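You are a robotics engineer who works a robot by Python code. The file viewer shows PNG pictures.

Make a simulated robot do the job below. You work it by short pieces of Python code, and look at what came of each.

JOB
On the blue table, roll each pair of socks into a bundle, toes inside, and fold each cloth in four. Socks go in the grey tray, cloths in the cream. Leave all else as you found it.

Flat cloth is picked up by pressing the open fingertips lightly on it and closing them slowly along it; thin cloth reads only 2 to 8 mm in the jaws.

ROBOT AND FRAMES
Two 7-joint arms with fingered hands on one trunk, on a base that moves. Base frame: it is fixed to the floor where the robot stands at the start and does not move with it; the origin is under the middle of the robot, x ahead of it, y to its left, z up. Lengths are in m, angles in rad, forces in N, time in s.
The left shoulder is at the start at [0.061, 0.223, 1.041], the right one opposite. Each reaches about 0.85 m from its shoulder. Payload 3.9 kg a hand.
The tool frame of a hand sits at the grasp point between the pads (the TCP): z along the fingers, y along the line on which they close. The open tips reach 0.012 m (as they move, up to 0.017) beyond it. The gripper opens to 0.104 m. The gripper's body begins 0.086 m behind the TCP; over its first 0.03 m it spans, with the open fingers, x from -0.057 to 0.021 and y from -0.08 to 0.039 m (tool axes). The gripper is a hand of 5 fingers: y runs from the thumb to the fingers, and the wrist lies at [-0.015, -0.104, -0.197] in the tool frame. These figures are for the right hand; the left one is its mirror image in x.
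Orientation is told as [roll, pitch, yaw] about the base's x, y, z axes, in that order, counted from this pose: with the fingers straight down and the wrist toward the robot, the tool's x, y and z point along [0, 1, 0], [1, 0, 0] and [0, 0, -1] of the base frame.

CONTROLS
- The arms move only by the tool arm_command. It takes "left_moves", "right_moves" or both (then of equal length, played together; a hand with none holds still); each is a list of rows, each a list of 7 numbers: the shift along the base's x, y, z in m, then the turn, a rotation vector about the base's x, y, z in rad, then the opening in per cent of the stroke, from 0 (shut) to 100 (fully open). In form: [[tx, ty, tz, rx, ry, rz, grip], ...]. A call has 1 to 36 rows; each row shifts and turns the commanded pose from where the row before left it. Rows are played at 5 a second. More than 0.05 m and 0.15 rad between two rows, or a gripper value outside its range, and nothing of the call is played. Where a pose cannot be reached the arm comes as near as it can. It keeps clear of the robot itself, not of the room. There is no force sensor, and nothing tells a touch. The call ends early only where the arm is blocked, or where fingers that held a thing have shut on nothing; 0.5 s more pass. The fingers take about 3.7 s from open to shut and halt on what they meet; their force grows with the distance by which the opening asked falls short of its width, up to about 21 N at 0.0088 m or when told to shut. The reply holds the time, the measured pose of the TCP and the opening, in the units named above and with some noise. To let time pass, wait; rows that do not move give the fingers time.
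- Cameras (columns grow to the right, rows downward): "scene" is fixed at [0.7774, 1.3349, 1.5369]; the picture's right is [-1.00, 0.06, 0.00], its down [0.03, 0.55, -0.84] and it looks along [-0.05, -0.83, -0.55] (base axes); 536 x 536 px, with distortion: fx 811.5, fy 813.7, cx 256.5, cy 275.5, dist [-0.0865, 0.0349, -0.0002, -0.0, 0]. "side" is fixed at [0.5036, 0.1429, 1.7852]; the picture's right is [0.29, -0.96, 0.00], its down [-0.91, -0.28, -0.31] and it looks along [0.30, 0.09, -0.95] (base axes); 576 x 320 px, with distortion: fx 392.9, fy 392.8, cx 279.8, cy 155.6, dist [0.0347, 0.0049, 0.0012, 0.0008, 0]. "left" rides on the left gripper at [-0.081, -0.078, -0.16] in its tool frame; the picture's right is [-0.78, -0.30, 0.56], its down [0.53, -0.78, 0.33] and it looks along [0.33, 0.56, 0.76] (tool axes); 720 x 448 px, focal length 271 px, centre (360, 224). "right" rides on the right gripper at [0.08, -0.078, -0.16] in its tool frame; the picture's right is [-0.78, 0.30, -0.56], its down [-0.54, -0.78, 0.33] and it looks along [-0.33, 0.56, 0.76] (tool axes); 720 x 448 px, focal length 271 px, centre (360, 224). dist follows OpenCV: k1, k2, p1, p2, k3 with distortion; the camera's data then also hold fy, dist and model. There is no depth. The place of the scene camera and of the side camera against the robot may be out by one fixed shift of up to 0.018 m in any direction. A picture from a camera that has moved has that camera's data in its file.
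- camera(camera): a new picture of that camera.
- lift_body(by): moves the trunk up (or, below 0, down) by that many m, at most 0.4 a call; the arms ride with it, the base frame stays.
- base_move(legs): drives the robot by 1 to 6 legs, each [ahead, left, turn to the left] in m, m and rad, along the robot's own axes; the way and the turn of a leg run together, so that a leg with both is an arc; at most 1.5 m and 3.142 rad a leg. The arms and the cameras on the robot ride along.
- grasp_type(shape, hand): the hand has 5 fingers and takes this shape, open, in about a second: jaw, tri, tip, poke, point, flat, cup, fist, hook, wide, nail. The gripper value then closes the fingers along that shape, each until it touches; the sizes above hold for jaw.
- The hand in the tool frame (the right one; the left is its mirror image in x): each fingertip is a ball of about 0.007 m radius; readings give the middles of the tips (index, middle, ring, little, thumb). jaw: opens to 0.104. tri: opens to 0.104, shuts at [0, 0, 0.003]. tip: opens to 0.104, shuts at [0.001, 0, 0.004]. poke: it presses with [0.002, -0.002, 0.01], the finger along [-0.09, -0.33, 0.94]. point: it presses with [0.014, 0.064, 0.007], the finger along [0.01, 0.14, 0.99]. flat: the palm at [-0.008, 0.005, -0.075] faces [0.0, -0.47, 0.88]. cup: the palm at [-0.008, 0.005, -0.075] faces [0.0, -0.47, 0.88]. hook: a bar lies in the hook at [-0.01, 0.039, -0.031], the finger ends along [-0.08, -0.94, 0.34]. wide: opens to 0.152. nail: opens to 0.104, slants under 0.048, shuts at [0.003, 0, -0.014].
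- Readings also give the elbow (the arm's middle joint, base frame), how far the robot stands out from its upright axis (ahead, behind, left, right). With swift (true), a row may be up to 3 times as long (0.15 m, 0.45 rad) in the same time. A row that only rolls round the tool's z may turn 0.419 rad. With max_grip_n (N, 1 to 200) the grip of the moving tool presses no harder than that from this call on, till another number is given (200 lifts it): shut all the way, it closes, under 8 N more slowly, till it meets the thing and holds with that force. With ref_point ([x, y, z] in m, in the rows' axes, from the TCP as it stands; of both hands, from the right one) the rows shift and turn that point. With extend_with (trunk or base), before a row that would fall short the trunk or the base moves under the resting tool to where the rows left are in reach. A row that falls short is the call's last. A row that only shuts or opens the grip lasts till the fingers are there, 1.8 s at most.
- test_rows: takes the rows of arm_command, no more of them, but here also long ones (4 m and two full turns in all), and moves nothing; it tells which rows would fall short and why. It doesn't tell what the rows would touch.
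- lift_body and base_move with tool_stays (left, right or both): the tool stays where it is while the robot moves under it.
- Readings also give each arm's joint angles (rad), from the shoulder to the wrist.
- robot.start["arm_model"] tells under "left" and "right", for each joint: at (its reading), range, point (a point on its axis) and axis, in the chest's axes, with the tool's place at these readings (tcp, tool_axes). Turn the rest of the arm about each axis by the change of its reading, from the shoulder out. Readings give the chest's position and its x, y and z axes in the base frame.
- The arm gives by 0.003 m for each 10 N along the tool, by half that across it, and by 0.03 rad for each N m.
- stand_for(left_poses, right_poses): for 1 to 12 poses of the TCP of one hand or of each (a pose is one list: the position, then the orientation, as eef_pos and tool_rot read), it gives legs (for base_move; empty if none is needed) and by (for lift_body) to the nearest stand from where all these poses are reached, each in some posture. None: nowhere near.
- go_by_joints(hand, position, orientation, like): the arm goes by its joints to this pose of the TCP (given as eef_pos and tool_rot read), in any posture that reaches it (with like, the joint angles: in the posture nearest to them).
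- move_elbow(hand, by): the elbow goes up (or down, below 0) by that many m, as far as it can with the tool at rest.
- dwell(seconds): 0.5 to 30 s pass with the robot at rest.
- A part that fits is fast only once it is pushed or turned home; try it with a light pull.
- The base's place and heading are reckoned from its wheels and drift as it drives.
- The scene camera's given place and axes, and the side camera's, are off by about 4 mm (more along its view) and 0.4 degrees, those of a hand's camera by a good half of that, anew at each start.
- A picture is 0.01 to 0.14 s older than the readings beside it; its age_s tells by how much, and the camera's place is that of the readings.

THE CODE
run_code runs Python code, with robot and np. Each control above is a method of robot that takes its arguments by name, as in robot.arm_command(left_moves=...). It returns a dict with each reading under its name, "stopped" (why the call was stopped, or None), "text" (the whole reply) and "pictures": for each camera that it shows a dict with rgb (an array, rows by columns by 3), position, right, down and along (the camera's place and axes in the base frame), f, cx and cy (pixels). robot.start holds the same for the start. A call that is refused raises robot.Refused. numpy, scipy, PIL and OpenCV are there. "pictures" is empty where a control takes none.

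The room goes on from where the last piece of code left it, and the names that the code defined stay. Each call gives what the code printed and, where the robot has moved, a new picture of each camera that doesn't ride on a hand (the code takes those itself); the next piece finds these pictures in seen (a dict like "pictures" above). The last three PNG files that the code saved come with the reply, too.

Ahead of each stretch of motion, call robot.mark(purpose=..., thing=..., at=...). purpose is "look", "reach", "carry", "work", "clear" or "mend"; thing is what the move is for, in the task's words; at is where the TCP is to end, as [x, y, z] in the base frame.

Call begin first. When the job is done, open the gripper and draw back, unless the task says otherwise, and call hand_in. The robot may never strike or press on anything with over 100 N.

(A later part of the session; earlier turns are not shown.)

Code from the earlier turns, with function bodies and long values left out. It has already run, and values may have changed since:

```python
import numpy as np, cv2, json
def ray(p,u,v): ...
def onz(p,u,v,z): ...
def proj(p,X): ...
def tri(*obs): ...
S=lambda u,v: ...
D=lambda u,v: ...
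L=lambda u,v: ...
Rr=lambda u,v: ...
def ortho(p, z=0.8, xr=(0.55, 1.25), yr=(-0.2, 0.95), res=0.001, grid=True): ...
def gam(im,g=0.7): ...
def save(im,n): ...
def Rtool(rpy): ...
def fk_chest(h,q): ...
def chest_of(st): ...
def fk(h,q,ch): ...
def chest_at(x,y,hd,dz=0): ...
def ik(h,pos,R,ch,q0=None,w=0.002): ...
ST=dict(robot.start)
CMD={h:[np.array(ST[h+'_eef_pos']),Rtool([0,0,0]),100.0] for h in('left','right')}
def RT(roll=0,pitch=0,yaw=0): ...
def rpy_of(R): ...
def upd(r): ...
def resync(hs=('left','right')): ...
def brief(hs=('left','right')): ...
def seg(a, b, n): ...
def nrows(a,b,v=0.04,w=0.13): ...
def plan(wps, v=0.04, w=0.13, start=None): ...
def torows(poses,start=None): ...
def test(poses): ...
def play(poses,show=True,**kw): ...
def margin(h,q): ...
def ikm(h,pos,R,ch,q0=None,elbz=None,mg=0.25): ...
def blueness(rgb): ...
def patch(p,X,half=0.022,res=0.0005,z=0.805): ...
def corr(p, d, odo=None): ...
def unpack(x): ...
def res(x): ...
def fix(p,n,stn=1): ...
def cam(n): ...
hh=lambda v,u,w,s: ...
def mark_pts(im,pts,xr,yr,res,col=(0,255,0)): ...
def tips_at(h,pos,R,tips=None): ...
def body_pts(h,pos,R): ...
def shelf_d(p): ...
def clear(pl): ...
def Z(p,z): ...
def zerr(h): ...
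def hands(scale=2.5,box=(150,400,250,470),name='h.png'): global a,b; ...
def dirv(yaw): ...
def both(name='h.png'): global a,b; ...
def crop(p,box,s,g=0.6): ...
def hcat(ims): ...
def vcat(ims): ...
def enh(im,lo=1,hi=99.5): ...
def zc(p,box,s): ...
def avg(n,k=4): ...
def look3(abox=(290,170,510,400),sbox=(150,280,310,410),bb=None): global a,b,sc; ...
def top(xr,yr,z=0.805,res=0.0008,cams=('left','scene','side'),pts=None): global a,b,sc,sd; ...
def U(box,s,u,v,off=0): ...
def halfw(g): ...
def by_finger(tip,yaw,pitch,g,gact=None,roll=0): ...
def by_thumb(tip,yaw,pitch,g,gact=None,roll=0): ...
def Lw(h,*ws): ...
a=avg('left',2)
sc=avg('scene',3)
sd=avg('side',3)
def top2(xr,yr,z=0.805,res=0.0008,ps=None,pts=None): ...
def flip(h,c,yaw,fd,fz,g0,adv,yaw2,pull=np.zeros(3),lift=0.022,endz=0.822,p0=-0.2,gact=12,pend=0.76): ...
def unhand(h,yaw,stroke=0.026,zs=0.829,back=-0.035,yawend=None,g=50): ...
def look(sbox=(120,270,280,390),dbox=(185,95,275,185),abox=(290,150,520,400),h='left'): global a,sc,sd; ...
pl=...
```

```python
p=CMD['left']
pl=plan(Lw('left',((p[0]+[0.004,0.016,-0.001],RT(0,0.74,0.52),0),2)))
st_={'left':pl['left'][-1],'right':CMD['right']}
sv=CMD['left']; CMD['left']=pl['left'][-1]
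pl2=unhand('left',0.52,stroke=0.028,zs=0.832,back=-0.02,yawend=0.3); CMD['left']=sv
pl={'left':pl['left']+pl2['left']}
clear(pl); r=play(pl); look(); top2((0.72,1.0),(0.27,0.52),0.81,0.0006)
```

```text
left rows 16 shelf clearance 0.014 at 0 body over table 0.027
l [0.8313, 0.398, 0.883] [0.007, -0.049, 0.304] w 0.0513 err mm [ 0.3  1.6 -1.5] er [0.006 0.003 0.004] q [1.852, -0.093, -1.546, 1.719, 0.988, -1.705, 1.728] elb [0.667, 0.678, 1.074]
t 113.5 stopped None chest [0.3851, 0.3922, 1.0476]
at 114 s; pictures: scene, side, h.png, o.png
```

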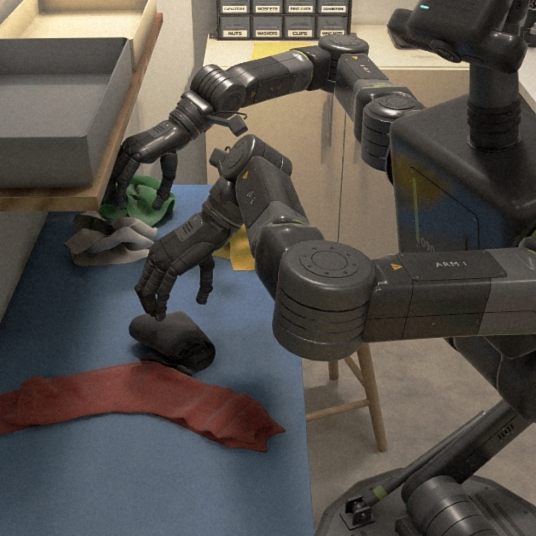

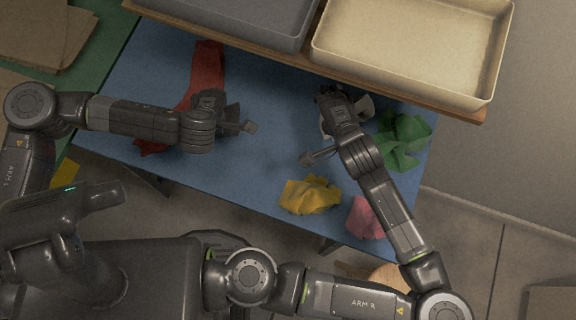

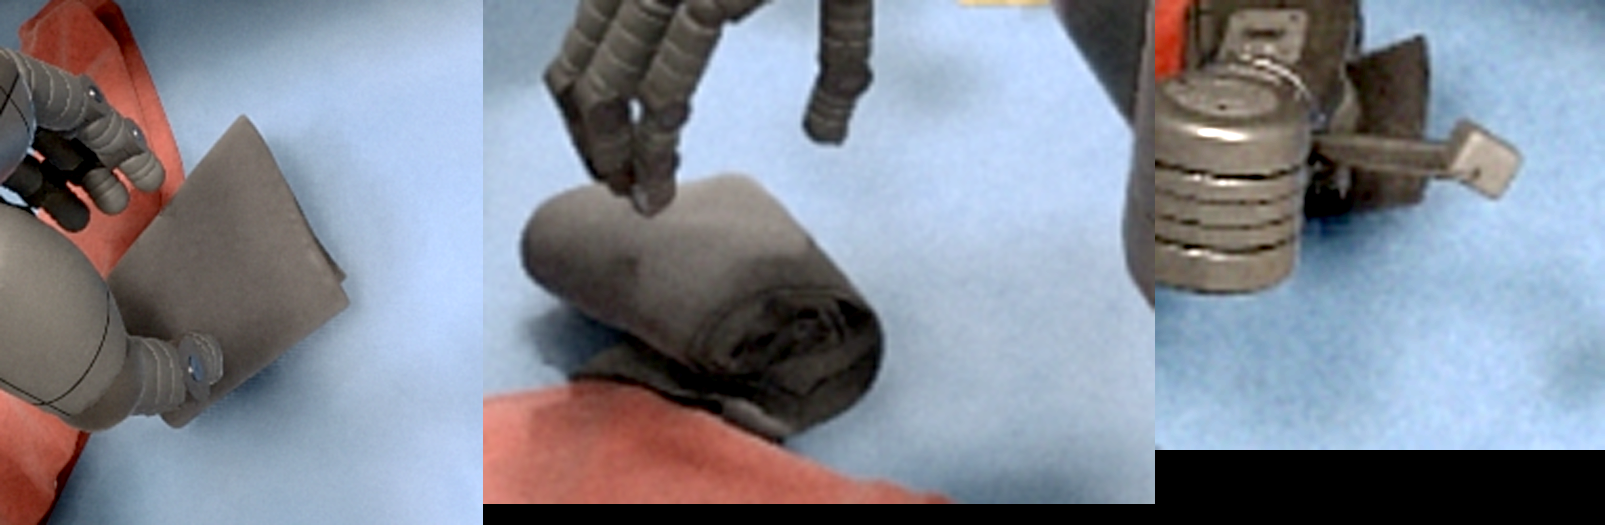

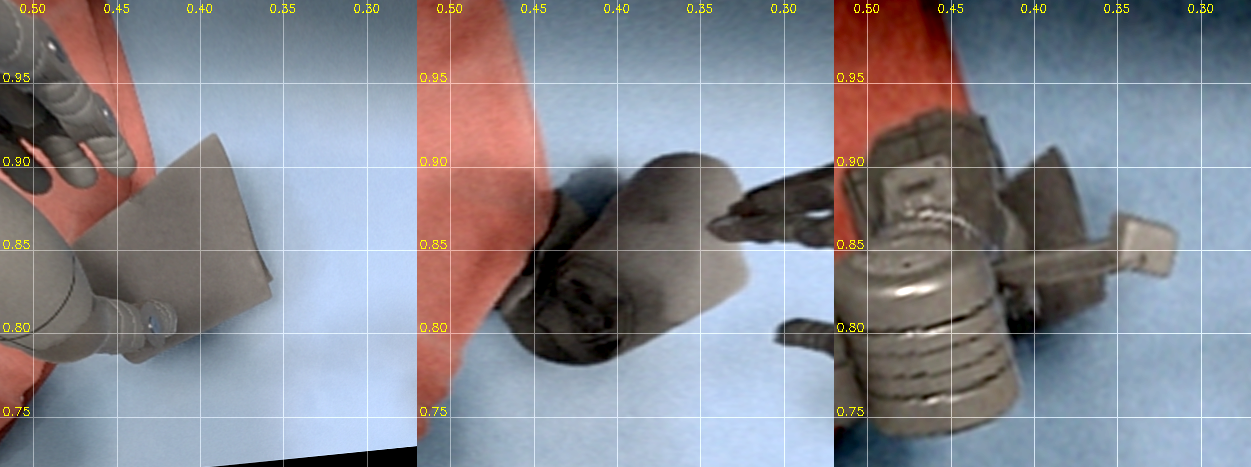

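```python
def chk(h,poses,dz=0,ch=None):
    ch=ch or chest_of(ST); ch=(ch[0]+[0,0,dz],ch[1]); q=None
    for pp,R in poses:
        q,e,pts=ikm(h,np.array(pp,float),R,ch,q0=q); print(' ',h[0],np.round(pp,3),rpy_of(R).round(2),'e',e.round(3),q.round(2),'mg',margin(h,q).min().round(2),'elb',pts[3].round(2),'sh %.2f'%(min(shelf_d(pts[3]*(1-t)+pts[5]*t) for t in np.linspace(0,1,6))-0.06))
for dz in(0,0.12):
    print(dz); chk('right',[([0.845,0.40,0.82],RT(0,0,0.58)),([0.80,0.36,0.92],RT(0,-0.1,0.5)),([0.79,0.33,1.1],RT(0,-0.3,0.4)),([0.81,0.32,1.28],RT(0,-0.5,0.3)),([0.97,0.32,1.27],RT(0,-0.5,0.2)),([0.97,0.32,1.18],RT(0,-0.4,0.1))],dz)
sc=avg('scene',3); sd=avg('side',3)
save(hcat([enh(ortho(sd,1.205,(0.82,1.14),(-0.16,0.62),0.001)),enh(ortho(sc,1.205,(0.82,1.14),(-0.16,0.62),0.001))]),'o.png')
print('grey floor far',tri((sc,109.5,74.5),(sd,299,30)))
```

```text
0
  r [0.845 0.4   0.82 ] [0.   0.   0.58] e 0.0 [ 1.67  0.93 -1.56  2.27 -2.24  1.28 -1.96] mg 0.25 elb [0.78 0.03 1.02] sh 0.07
  r [0.8  0.36 0.92] [ 0.  -0.1  0.5] e 0.0 [ 1.88  1.06 -1.4   2.51 -2.02  1.48 -1.84] mg 0.0 elb [ 0.75 -0.01  1.07] sh 0.06
  r [0.79 0.33 1.1 ] [ 0.  -0.3  0.4] e 0.0 [ 2.28  1.03 -1.13  2.37 -1.65  1.73 -1.89] mg 0.14 elb [ 0.73 -0.01  1.14] sh 0.07
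  r [0.81 0.32 1.28] [-0.  -0.5  0.3] e 0.0 [ 2.71  0.87 -1.31  1.92 -1.66  1.76 -2.1 ] mg 0.25 elb [0.69 0.01 1.23] sh 0.11
  r [0.97 0.32 1.27] [ 0.  -0.5  0.2] e 0.0 [ 2.53  0.82 -1.46  1.61 -1.91  1.52 -2.28] mg 0.43 elb [0.73 0.04 1.21] sh 0.07
  r [0.97 0.32 1.18] [ 0.  -0.4  0.1] e 0.0 [ 2.44  0.88 -1.53  1.79 -1.96  1.57 -2.08] mg 0.43 elb [0.74 0.02 1.18] sh 0.05
0.12
  r [0.845 0.4   0.82 ] [0.   0.   0.58] e 0.0 [ 1.3   0.9  -1.57  2.15 -2.6   1.16 -1.93] mg 0.26 elb [0.76 0.03 1.06] sh 0.06
  r [0.8  0.36 0.92] [ 0.  -0.1  0.5] e 0.003 [ 1.51  1.07 -1.56  2.51 -2.53  1.37 -1.77] mg 0.0 elb [ 0.75 -0.01  1.12] sh 0.05
  r [0.79 0.33 1.1 ] [ 0.  -0.3  0.4] e 0.033 [ 2.58  1.1  -1.88  2.51 -1.87  1.34 -1.75] mg 0.0 elb [ 0.7  -0.04  1.28] sh 0.11
  r [0.81 0.32 1.28] [-0.  -0.5  0.3] e 0.0 [ 2.72  1.06 -1.52  2.33 -1.72  1.59 -1.86] mg 0.18 elb [ 0.68 -0.03  1.31] sh 0.14
  r [0.97 0.32 1.27] [ 0.  -0.5  0.2] e 0.0 [ 2.51  0.99 -1.7   1.96 -2.02  1.36 -2.02] mg 0.46 elb [ 0.72 -0.01  1.29] sh 0.10
  r [0.97 0.32 1.18] [ 0.  -0.4  0.1] e 0.0 [ 2.39  1.   -1.78  2.07 -2.12  1.41 -1.82] mg 0.44 elb [ 0.73 -0.    1.27] sh 0.07
grey floor far (array([0.9222, 0.2388, 1.1609]), [0.0083, 0.0083])
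at 114 s; pictures: o.png
```

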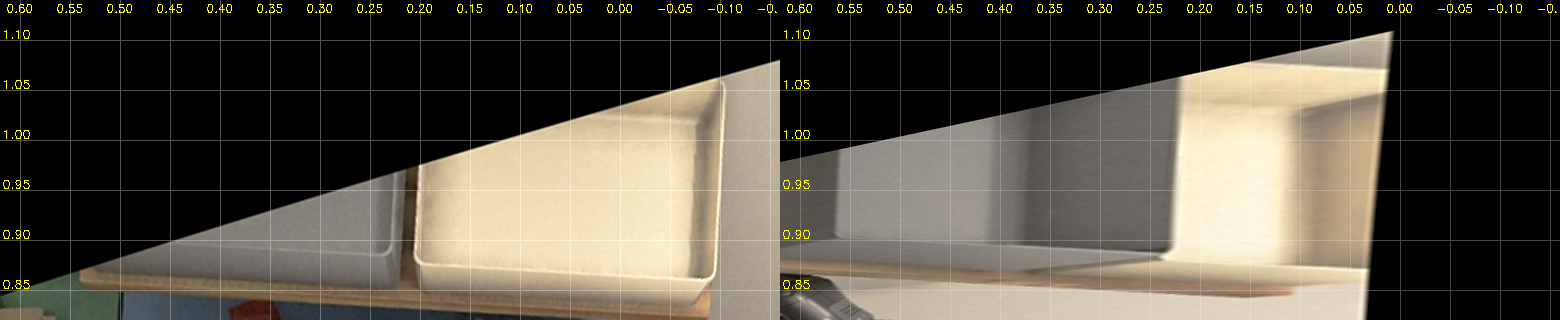

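```python
robot.mark(purpose='reach',thing='black sock bundle',at=[0.848,0.40,0.82])
pl=plan([{'left':([0.785,0.51,0.89],RT(0,-0.03,-0.2),45),'right':([0.875,0.25,0.90],RT(0,-0.15,0.57),75),'n':5},
         {'left':([0.735,0.585,0.865],RT(0,-0.02,-0.6),40),'right':([0.848,0.395,0.875],RT(0,-0.02,0.58),92),'n':5}])
clear(pl); r=play(pl)
b=avg('right',2); a=avg('left',2); sc=avg('scene',3); sd=avg('side',3)
save(vcat([hcat([zc(b,(200,150,440,400),2.1),zc(a,(290,190,500,440),2.1)])]),'h.png')
top2((0.67,0.95),(0.33,0.65),0.82,0.0008,ps=(b,a,sc,sd),pts=tips_at('right',CMD['right'][0],CMD['right'][1]))
```

```text
left rows 10 shelf clearance 0.118 at 0 body over table 0.087
right rows 10 shelf clearance 0.047 at 4 body over table 0.097
l [0.7354, 0.5873, 0.8633] [0.002, -0.021, -0.597] w 0.0421 err mm [ 0.4  2.3 -1.7] er [ 0.001 -0.002  0.003] q [1.754, 0.845, -1.504, 2.246, 1.285, -1.035, 0.548] elb [0.488, 0.9141, 1.043]
r [0.8482, 0.396, 0.8738] [-0.004, -0.021, 0.579] w 0.0953 err mm [ 0.2  1.  -1.2] er [-0.003 -0.003 -0.001] q [1.754, 0.963, -1.463, 2.288, -2.096, 1.349, -2.011] elb [0.773, 0.022, 1.044]
t 116.9 stopped None chest [0.3852, 0.3949, 1.0474]
at 117 s; pictures: scene, side, h.png, o.png
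```

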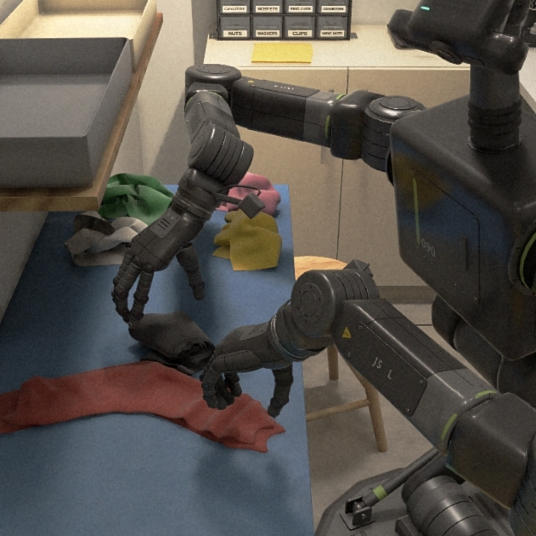

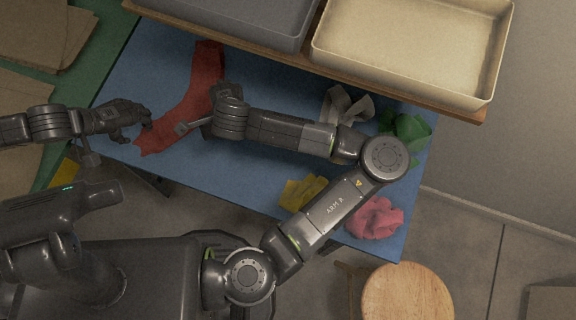

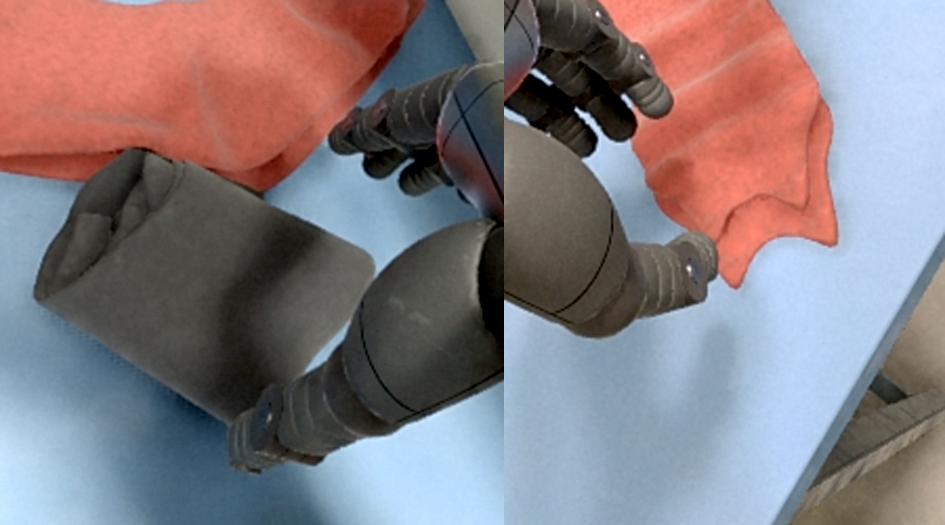

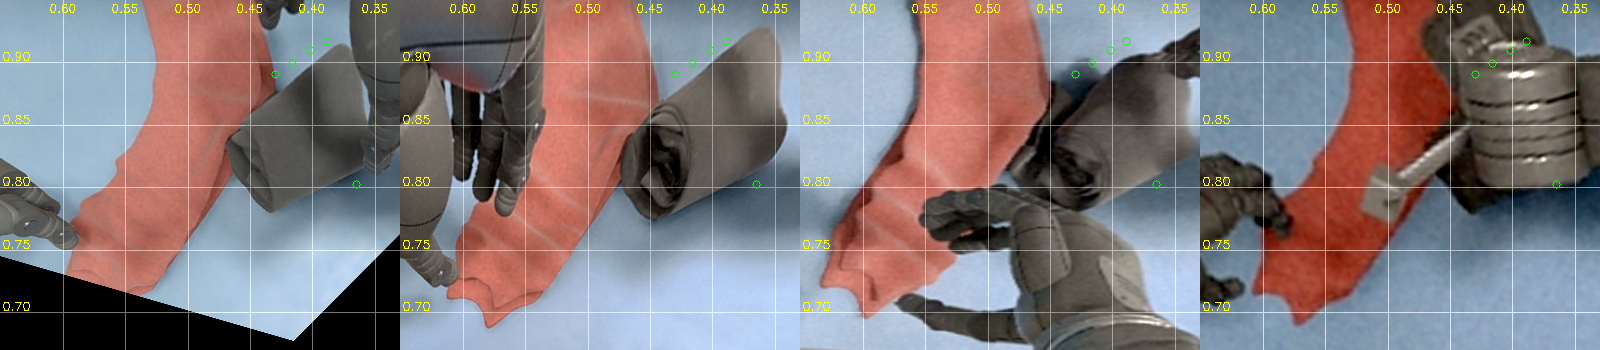

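```python
pG=np.array([0.845,0.402,0.819])
pl=plan(Lw('right',((pG,RT(0,-0.02,0.58),88),4),((pG,None,0),16),((pG,None,0),2)))
r=play(pl,max_grip_n=8); print(ST['right_fingertips'])
robot.mark(purpose='carry',thing='black sock bundle',at=[0.995,0.33,1.175])
pl=plan(Lw('right',((pG+[-0.008,-0.016,0.012],None,0),2),(([0.815,0.395,0.89],RT(0,0.03,0.55),0),3)))
r=play(pl)
b=avg('right',2); a=avg('left',2); sc=avg('scene',3)
save(hcat([zc(b,(230,170,440,400),2.3),zc(a,(300,0,520,200),2.5),zc(sc,(110,250,260,390),3.6)]),'h.png')
```

```text
r [0.8452, 0.4033, 0.8185] [-0.004, -0.021, 0.579] w 0.0189 err mm [ 0.2  1.3 -0.5] er [-0.003 -0.003 -0.001] q [1.628, 0.939, -1.531, 2.286, -2.281, 1.293, -1.95] elb [0.775, 0.029, 1.016]
t 122.2 stopped None chest [0.3851, 0.395, 1.0474]
[[0.0051, 0.0163, 0.0049], [-0.011, 0.0168, 0.0035], [-0.0281, 0.014, -0.0003], [-0.0431, 0.0142, -0.0113], [0.0013, -0.0131, 0.0025]]
r [0.8144, 0.3963, 0.8893] [-0.002, 0.035, 0.548] w 0.0192 err mm [-0.6  1.3 -0.7] er [-0.004  0.003 -0.002] q [1.805, 0.92, -1.435, 2.346, -1.997, 1.464, -1.915] elb [0.779, 0.034, 1.057]
t 123.8 stopped None chest [0.3845, 0.395, 1.0486]
at 124 s; pictures: scene, side, h.png
```

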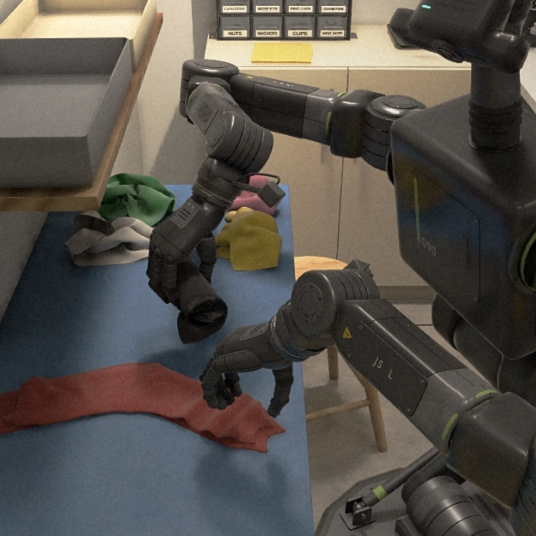

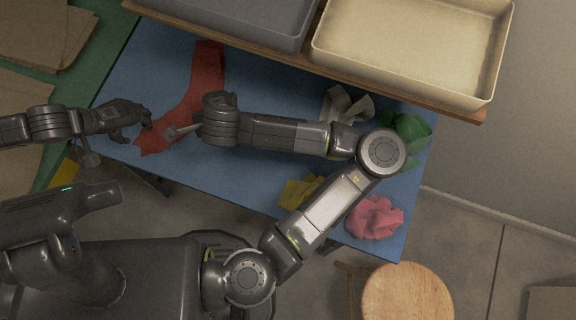

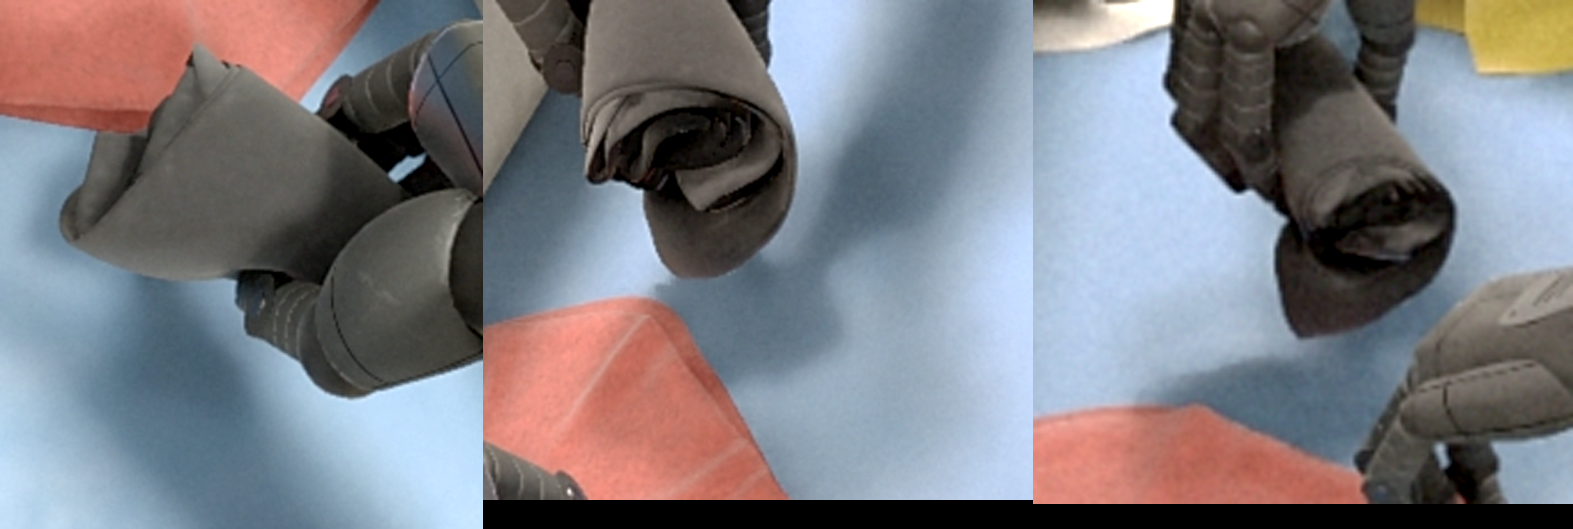

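```python
pl=plan(Lw('right',(([0.80,0.39,1.02],RT(0,-0.08,0.5),0),4),(([0.80,0.365,1.20],RT(0,-0.35,0.38),0),5),(([0.83,0.345,1.275],RT(0,-0.45,0.3),0),3),(([0.90,0.335,1.29],RT(0,-0.42,0.2),0),2),
     (([1.0,0.33,1.265],RT(0,-0.3,0.1),0),4),(([1.008,0.33,1.205],RT(0,-0.2,0.05),0),3),(([0.99,0.33,1.178],RT(0,-0.15,0.05),0),3)))
clear({'right':pl['right'][:14]}); r=robot.test_rows(**torows(pl)); print(r['text'][:400])
if 'short' not in r['text']:
    r=play(pl)
    b=avg('right',2); sc=avg('scene',3); sd=avg('side',2)
    save(hcat([gam(b['rgb']),zc(sc,(0,0,200,200),2.5)]),'h.png')
```

```text
right rows 14 shelf clearance 0.026 at 4 body over table 0.144
every row is in reach
right fingertips at the last pose, as now bent (base frame): [[1.007, 0.338, 1.176], [1.007, 0.321, 1.176], [1.004, 0.303, 1.179], [1.004, 0.288, 1.191], [0.977, 0.331, 1.173]]
r [0.9902, 0.3307, 1.1766] [-0.002, -0.148, 0.049] w 0.0184 err mm [ 0.2  0.7 -1.4] er [-0.002  0.002 -0.001] q [2.313, 0.724, -1.354, 1.477, -1.894, 1.765, -2.225] elb [0.767, 0.079, 1.181]
t 129.1 stopped None chest [0.3856, 0.3951, 1.0471]
at 129 s; pictures: scene, side, h.png
```

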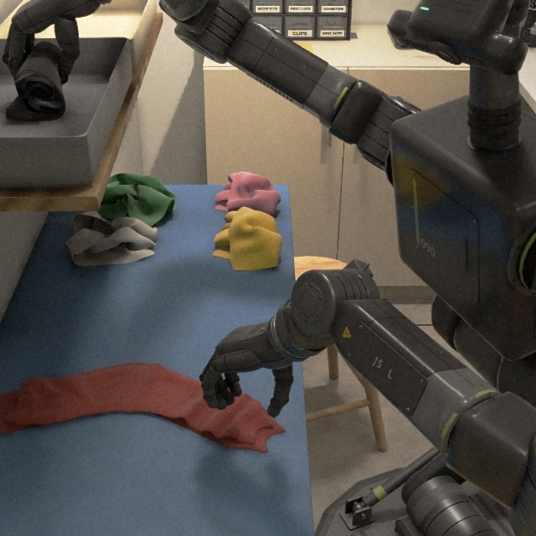

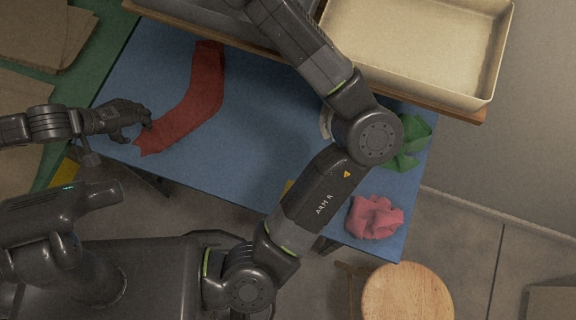

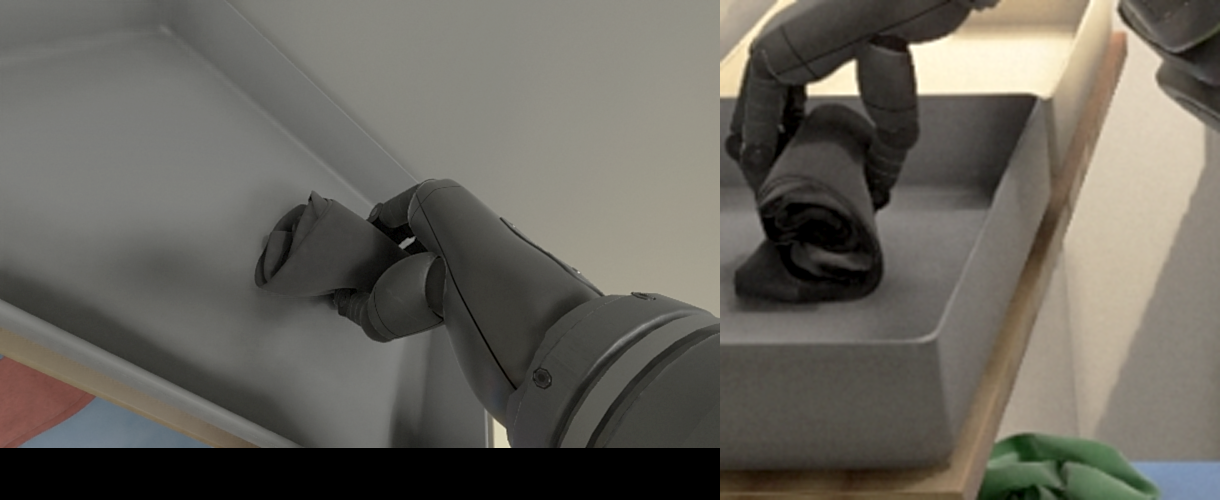

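```python
robot.mark(purpose='clear',thing='black sock bundle',at=[0.95,0.32,1.27])
pl=plan(Lw('right',(([0.997,0.33,1.168],RT(0,-0.08,0.05),0),2),(([0.995,0.33,1.168],None,72),10),(([0.995,0.33,1.168],None,72),1),(([0.99,0.33,1.24],RT(0,-0.2,0.08),72),3),(([0.93,0.31,1.28],RT(0,-0.38,0.15),60),2)))
r=play(pl,max_grip_n=10)
b=avg('right',2); sc=avg('scene',3)
save(hcat([gam(b['rgb']),zc(sc,(0,20,130,150),3.5)]),'h.png')
```

```text
r [0.9304, 0.3106, 1.2785] [-0.002, -0.38, 0.15] w 0.0664 err mm [ 0.4  0.6 -1.5] er [-0.002 -0.    -0.001] q [2.487, 0.77, -1.258, 1.574, -1.895, 1.792, -2.302] elb [0.737, 0.056, 1.212]
t 135.3 stopped None chest [0.3848, 0.3947, 1.0471]
at 135 s; pictures: scene, side, h.png
```

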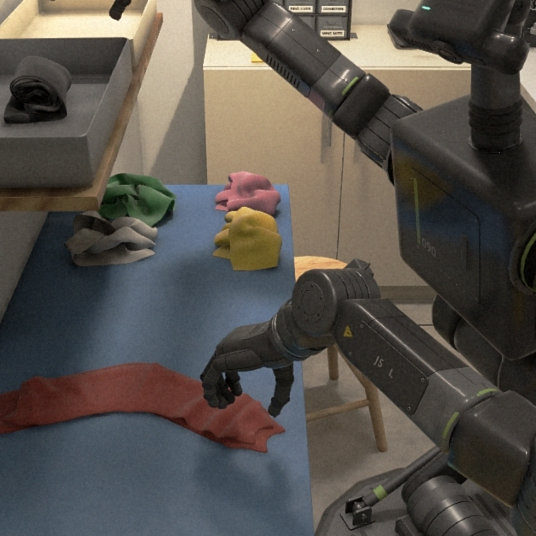

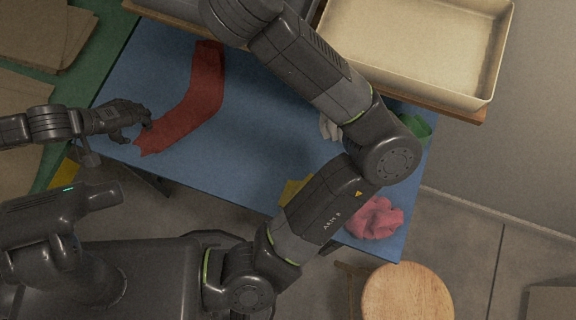

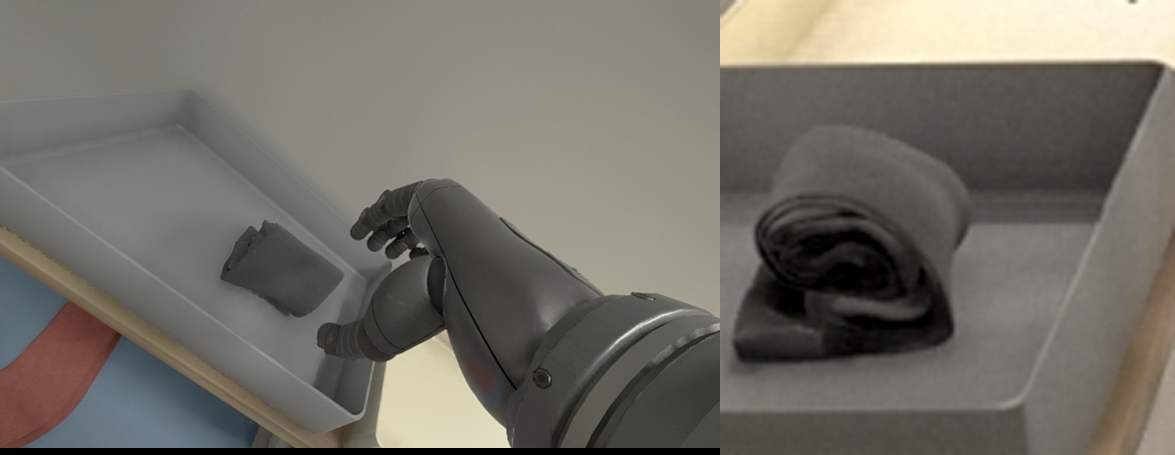

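```python
a=avg('left',2); sc=avg('scene',3); sd=avg('side',3); brief()
yF=-0.62
th=np.array([0.716,0.592,0]); g=32; pT=th+halfw(g)*dirv(yF)
tips=[[-0.0059,halfw(g),0.004],[0.0109,halfw(g),0.004],[0.0267,halfw(g),0],[0.0007,-halfw(g),0.0025]]
top2((0.67,0.92),(0.42,0.66),0.804,0.0005,ps=(a,sc,sd),pts=tips_at('left',pT,RT(0,0,yF),tips))
```

```text
l [0.7354, 0.5876, 0.8634] [0.002, -0.021, -0.597] w 0.0421 err mm [ 0.4  2.6 -1.6] er [ 0.001 -0.002  0.003] q [1.761, 0.846, -1.511, 2.244, 1.286, -1.03, 0.546] elb [0.487, 0.914, 1.044]
r [0.9304, 0.3106, 1.2785] [-0.002, -0.38, 0.15] w 0.0664 err mm [ 0.4  0.6 -1.5] er [-0.002 -0.    -0.001] q [2.487, 0.77, -1.258, 1.574, -1.895, 1.792, -2.302] elb [0.737, 0.056, 1.212]
t 135.3 stopped None chest [0.3848, 0.3947, 1.0471]
at 135 s; pictures: o.png
```

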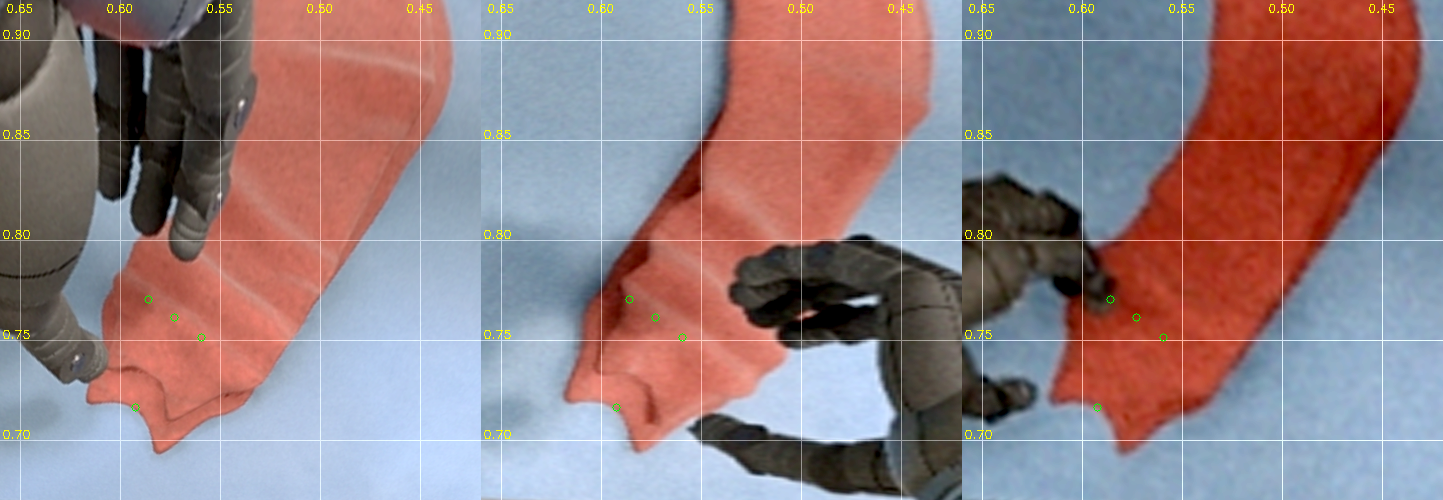

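```python
yF=-0.62; d=dirv(yF)
th=np.array([0.7245,0.5865,0]); g=34; pT=th+halfw(g)*d
robot.mark(purpose='reach',thing='toes of the red socks',at=Z(pT,0.813).tolist())
pl=plan([{'left':(Z(pT,0.828),RT(0,-0.01,yF),g),'right':([0.82,0.27,1.275],RT(0,-0.42,0.3),60),'n':3},
         {'left':(Z(pT,0.8125),None,g),'right':([0.79,0.22,1.22],RT(0,-0.40,0.35),60),'n':3},{'left':(None,None,g),'n':1}])
clear(pl); r=play(pl,max_grip_n=10)
if not r['stopped']:
    gT=Z(pT,0.8125)+0.015*d
    r=play(plan([{'left':(gT,None,0),'n':7},{'left':(None,None,0),'n':2}])); print(ST['left_fingertips'])
    robot.mark(purpose='work',thing='red socks',at=(gT+0.06*d).tolist())
    r=play(plan([{'left':(gT+0.004*d+[0,0,0.02],RT(0,0.12,yF),0),'n':2},{'left':(gT+0.024*d+[0,0,0.034],RT(0,0.38,yF),0),'n':2}]))
    look(sbox=(150,350,310,470),dbox=(115,95,205,185))
```

```text
left rows 7 shelf clearance 0.196 at 0 body over table 0.034
right rows 7 shelf clearance 0.070 at 5 body over table 0.445
l [0.7458, 0.5737, 0.8143] [0.0, -0.021, -0.62] w 0.0359 err mm [0.9 1.7 1.8] er [-0.006 -0.009  0.   ] q [1.667, 0.791, -1.587, 2.199, 1.141, -0.953, 0.562] elb [0.503, 0.905, 1.02]
r [0.7897, 0.2198, 1.2187] [0.002, -0.4, 0.344] w 0.0618 err mm [-0.3 -0.2 -1.3] er [ 0.002  0.001 -0.005] q [2.532, 1.206, -1.038, 2.091, -1.508, 1.861, -2.274] elb [0.677, -0.056, 1.141]
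t 137.3 stopped None chest [0.384, 0.3939, 1.0474]
l [0.7574, 0.5652, 0.8137] [0.002, -0.014, -0.621] w 0.0113 err mm [0.3 1.9 1.2] er [-0.001 -0.004 -0.001] q [1.669, 0.738, -1.585, 2.155, 1.143, -0.967, 0.567] elb [0.518, 0.897, 1.019]
t 139.6 stopped None chest [0.3842, 0.3941, 1.0474]
[[-0.0065, 0.0085, 0.0027], [0.0107, 0.0098, 0.0018], [0.0263, 0.0076, 0.0001], [0.0425, 0.0105, -0.0116], [-0.0015, -0.0062, 0.0013]]
l [0.7765, 0.5521, 0.8449] [0.002, 0.382, -0.62] w 0.0067 err mm [-0.1  2.8 -1.6] er [ 0.003  0.001 -0.001] q [1.834, 0.424, -1.585, 1.81, 1.536, -1.332, 0.438] elb [0.596, 0.83, 1.066]
t 141.0 stopped None chest [0.385, 0.394, 1.0473]
at 141 s; pictures: scene, side, h.png
```

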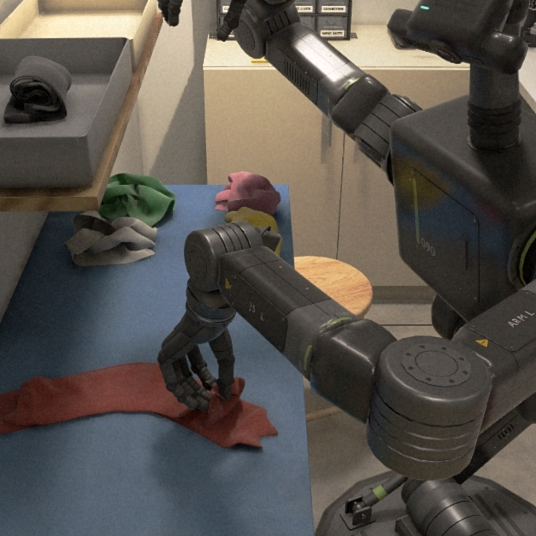

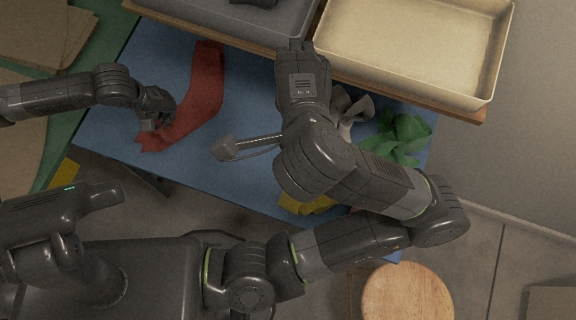

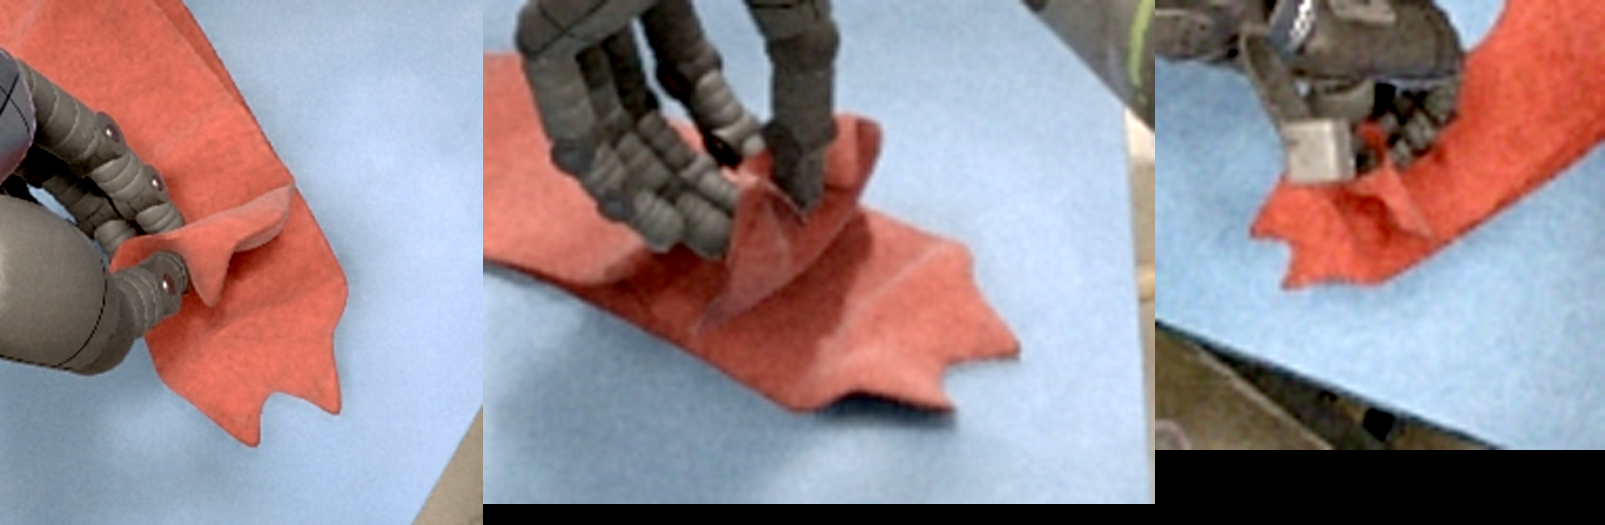

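```python
pl=plan([{'left':(gT+0.045*d+[0,0,0.028],RT(0,0.55,yF),0),'n':2},{'left':(gT+0.06*d+[0,0,0.01],RT(0,0.62,yF),0),'n':2}])
t0=pl['left'][-1][0]+pl['left'][-1][1]@np.array([0,-0.007,0.002]); print(t0)
pl['left']+=plan(Lw('left',(by_thumb(t0+0.004*d+[0,0,-0.002],yF,0.3,14),3),(by_thumb(Z(t0+0.012*d,0.817),yF,-0.05,28),3),
      (by_thumb(Z(t0+0.042*d,0.815),yF,-0.2,32),4),(by_thumb(Z(t0+0.044*d,0.85),yF,-0.1,36),2),(by_thumb([0.735,0.583,0.855],yF,-0.02,40),3)),start={'left':pl['left'][-1],'right':CMD['right']})['left']
clear(pl); r=play(pl)
look(sbox=(140,350,300,470),dbox=(115,85,205,175)); top2((0.67,0.92),(0.42,0.66),0.805,0.0005)
```

```text
[0.8003 0.5324 0.8249]
left rows 20 shelf clearance 0.035 at 2 body over table 0.021
l [0.7572, 0.569, 0.8562] [0.004, -0.019, -0.616] w 0.04 err mm [-0.6  2.3 -2.2] er [ 0.004 -0.002  0.004] q [1.78, 0.754, -1.56, 2.169, 1.271, -0.998, 0.553] elb [0.514, 0.9, 1.048]
t 145.6 stopped None chest [0.3852, 0.394, 1.0468]
at 146 s; pictures: scene, side, h.png, o.png
```

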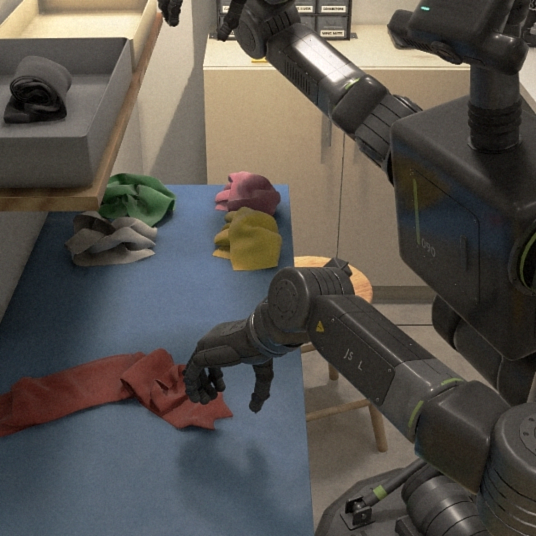

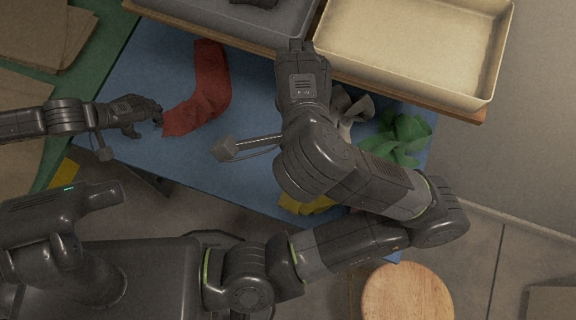

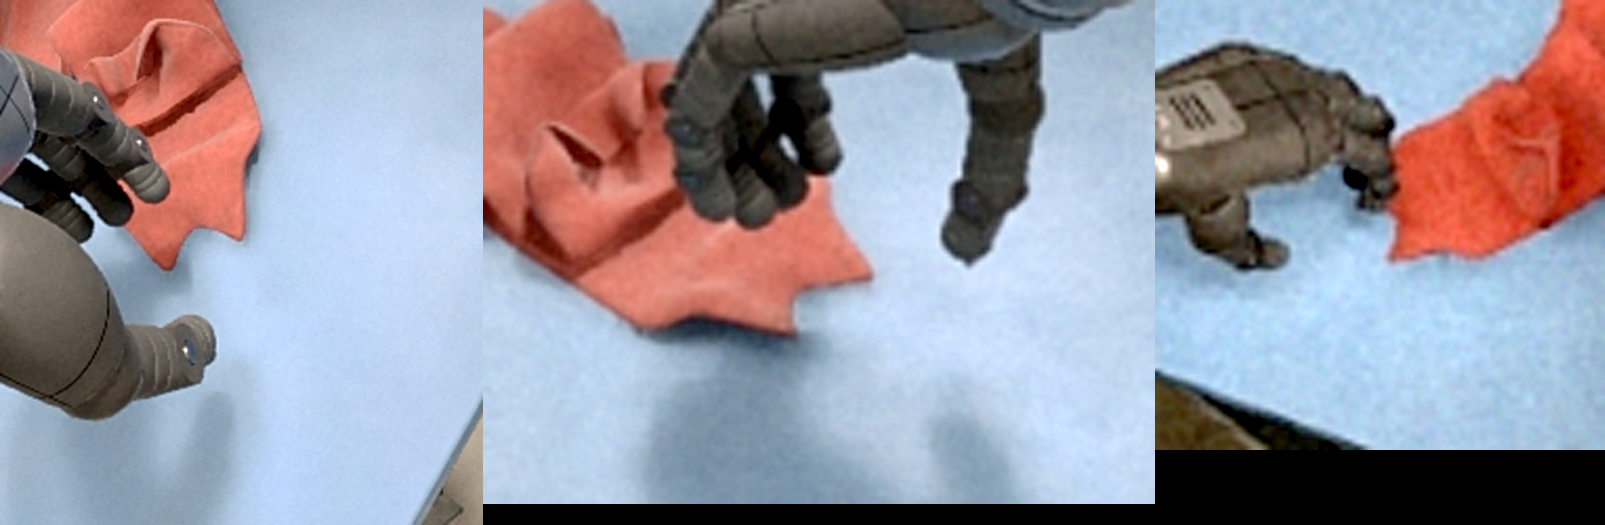

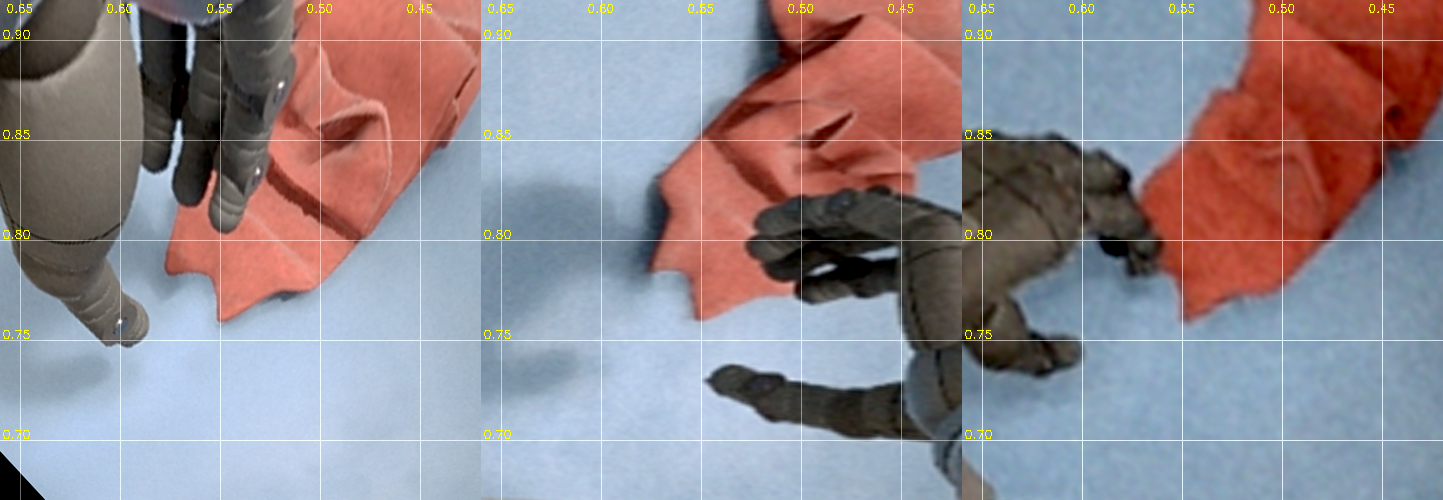

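```python
a=avg('left',3); sc=avg('scene',6); sd=avg('side',6)
save(vcat([hcat([zc(a,(270,80,450,290),3.2),zc(sd,(150,30,250,150),5.6)]),zc(sc,(0,335,250,445),4.6)]),'h.png')
```

```text
at 146 s; pictures: h.png
```

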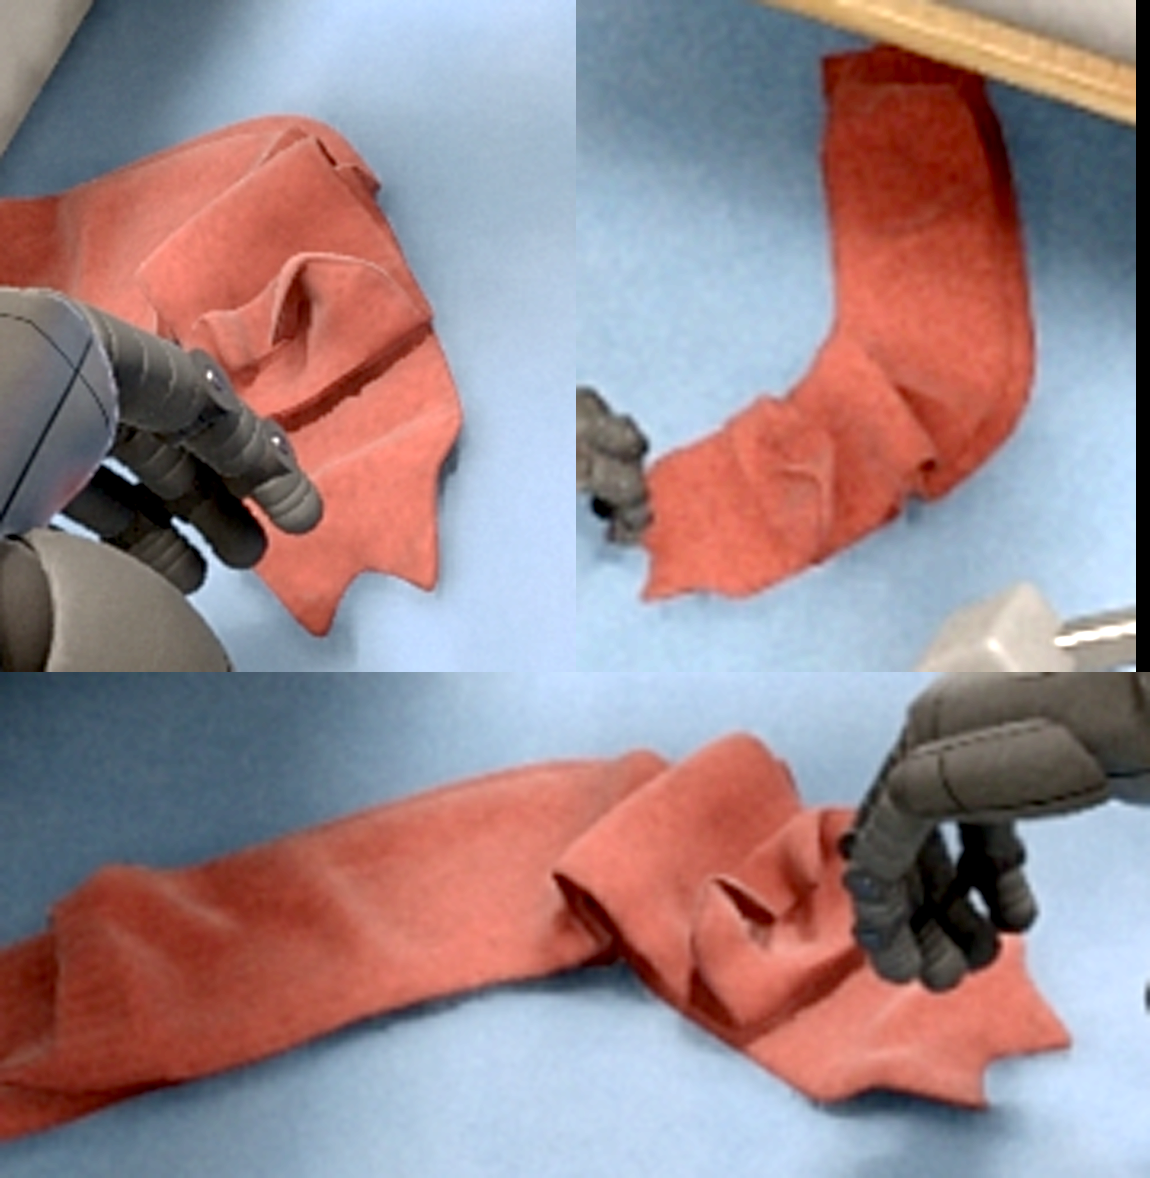

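```python
yF=-0.78; d=dirv(yF)
th=np.array([0.7865,0.5505,0]); g=30; pT=th+halfw(g)*d
robot.mark(purpose='mend',thing='red socks',at=Z(pT,0.812).tolist())
gT=Z(pT,0.812)+0.008*d
pl=plan(Lw('left',((Z(pT,0.832),RT(0,-0.02,yF),g),2),((Z(pT,0.8117),None,g),3),((None,None,g),1),((gT,None,0),6),((None,None,0),2)))
r=play(pl); print(ST['left_fingertips']); a0=avg('left',2)
g2=np.array([0.742,0.575,0.817])
r=play(plan(Lw('left',((gT+[0,0,0.005],None,0),1),((g2,RT(0,0.0,-0.62),0),6))))
a=avg('left',2); sc=avg('scene',4); sd=avg('side',4)
save(hcat([zc(a0,(290,150,480,360),2.3),zc(a,(290,110,480,360),2.1),zc(sc,(100,335,290,465),4)]),'h.png'); top2((0.68,1.08),(0.40,0.66),0.805,0.0008)
```

```text
l [0.8085, 0.5314, 0.8122] [0.003, -0.024, -0.78] w 0.0116 err mm [-0.   2.7  0.2] er [-0.001 -0.005  0.   ] q [1.689, 0.571, -1.607, 1.918, 1.311, -0.874, 0.302] elb [0.562, 0.864, 1.023]
t 148.9 stopped None chest [0.3844, 0.3938, 1.0479]
[[-0.0056, 0.0089, 0.0029], [0.0114, 0.0105, 0.0028], [0.0269, 0.0082, 0.0005], [0.0426, 0.011, -0.0125], [-0.0012, -0.005, 0.001]]
l [0.7411, 0.578, 0.8152] [0.0, 0.002, -0.614] w 0.0046 err mm [-0.9  3.  -1.8] er [0.001 0.002 0.006] q [1.686, 0.796, -1.599, 2.206, 1.162, -0.969, 0.564] elb [0.501, 0.907, 1.025]
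t 150.9 stopped None chest [0.3843, 0.3942, 1.0478]
at 151 s; pictures: scene, side, h.png, o.png
```

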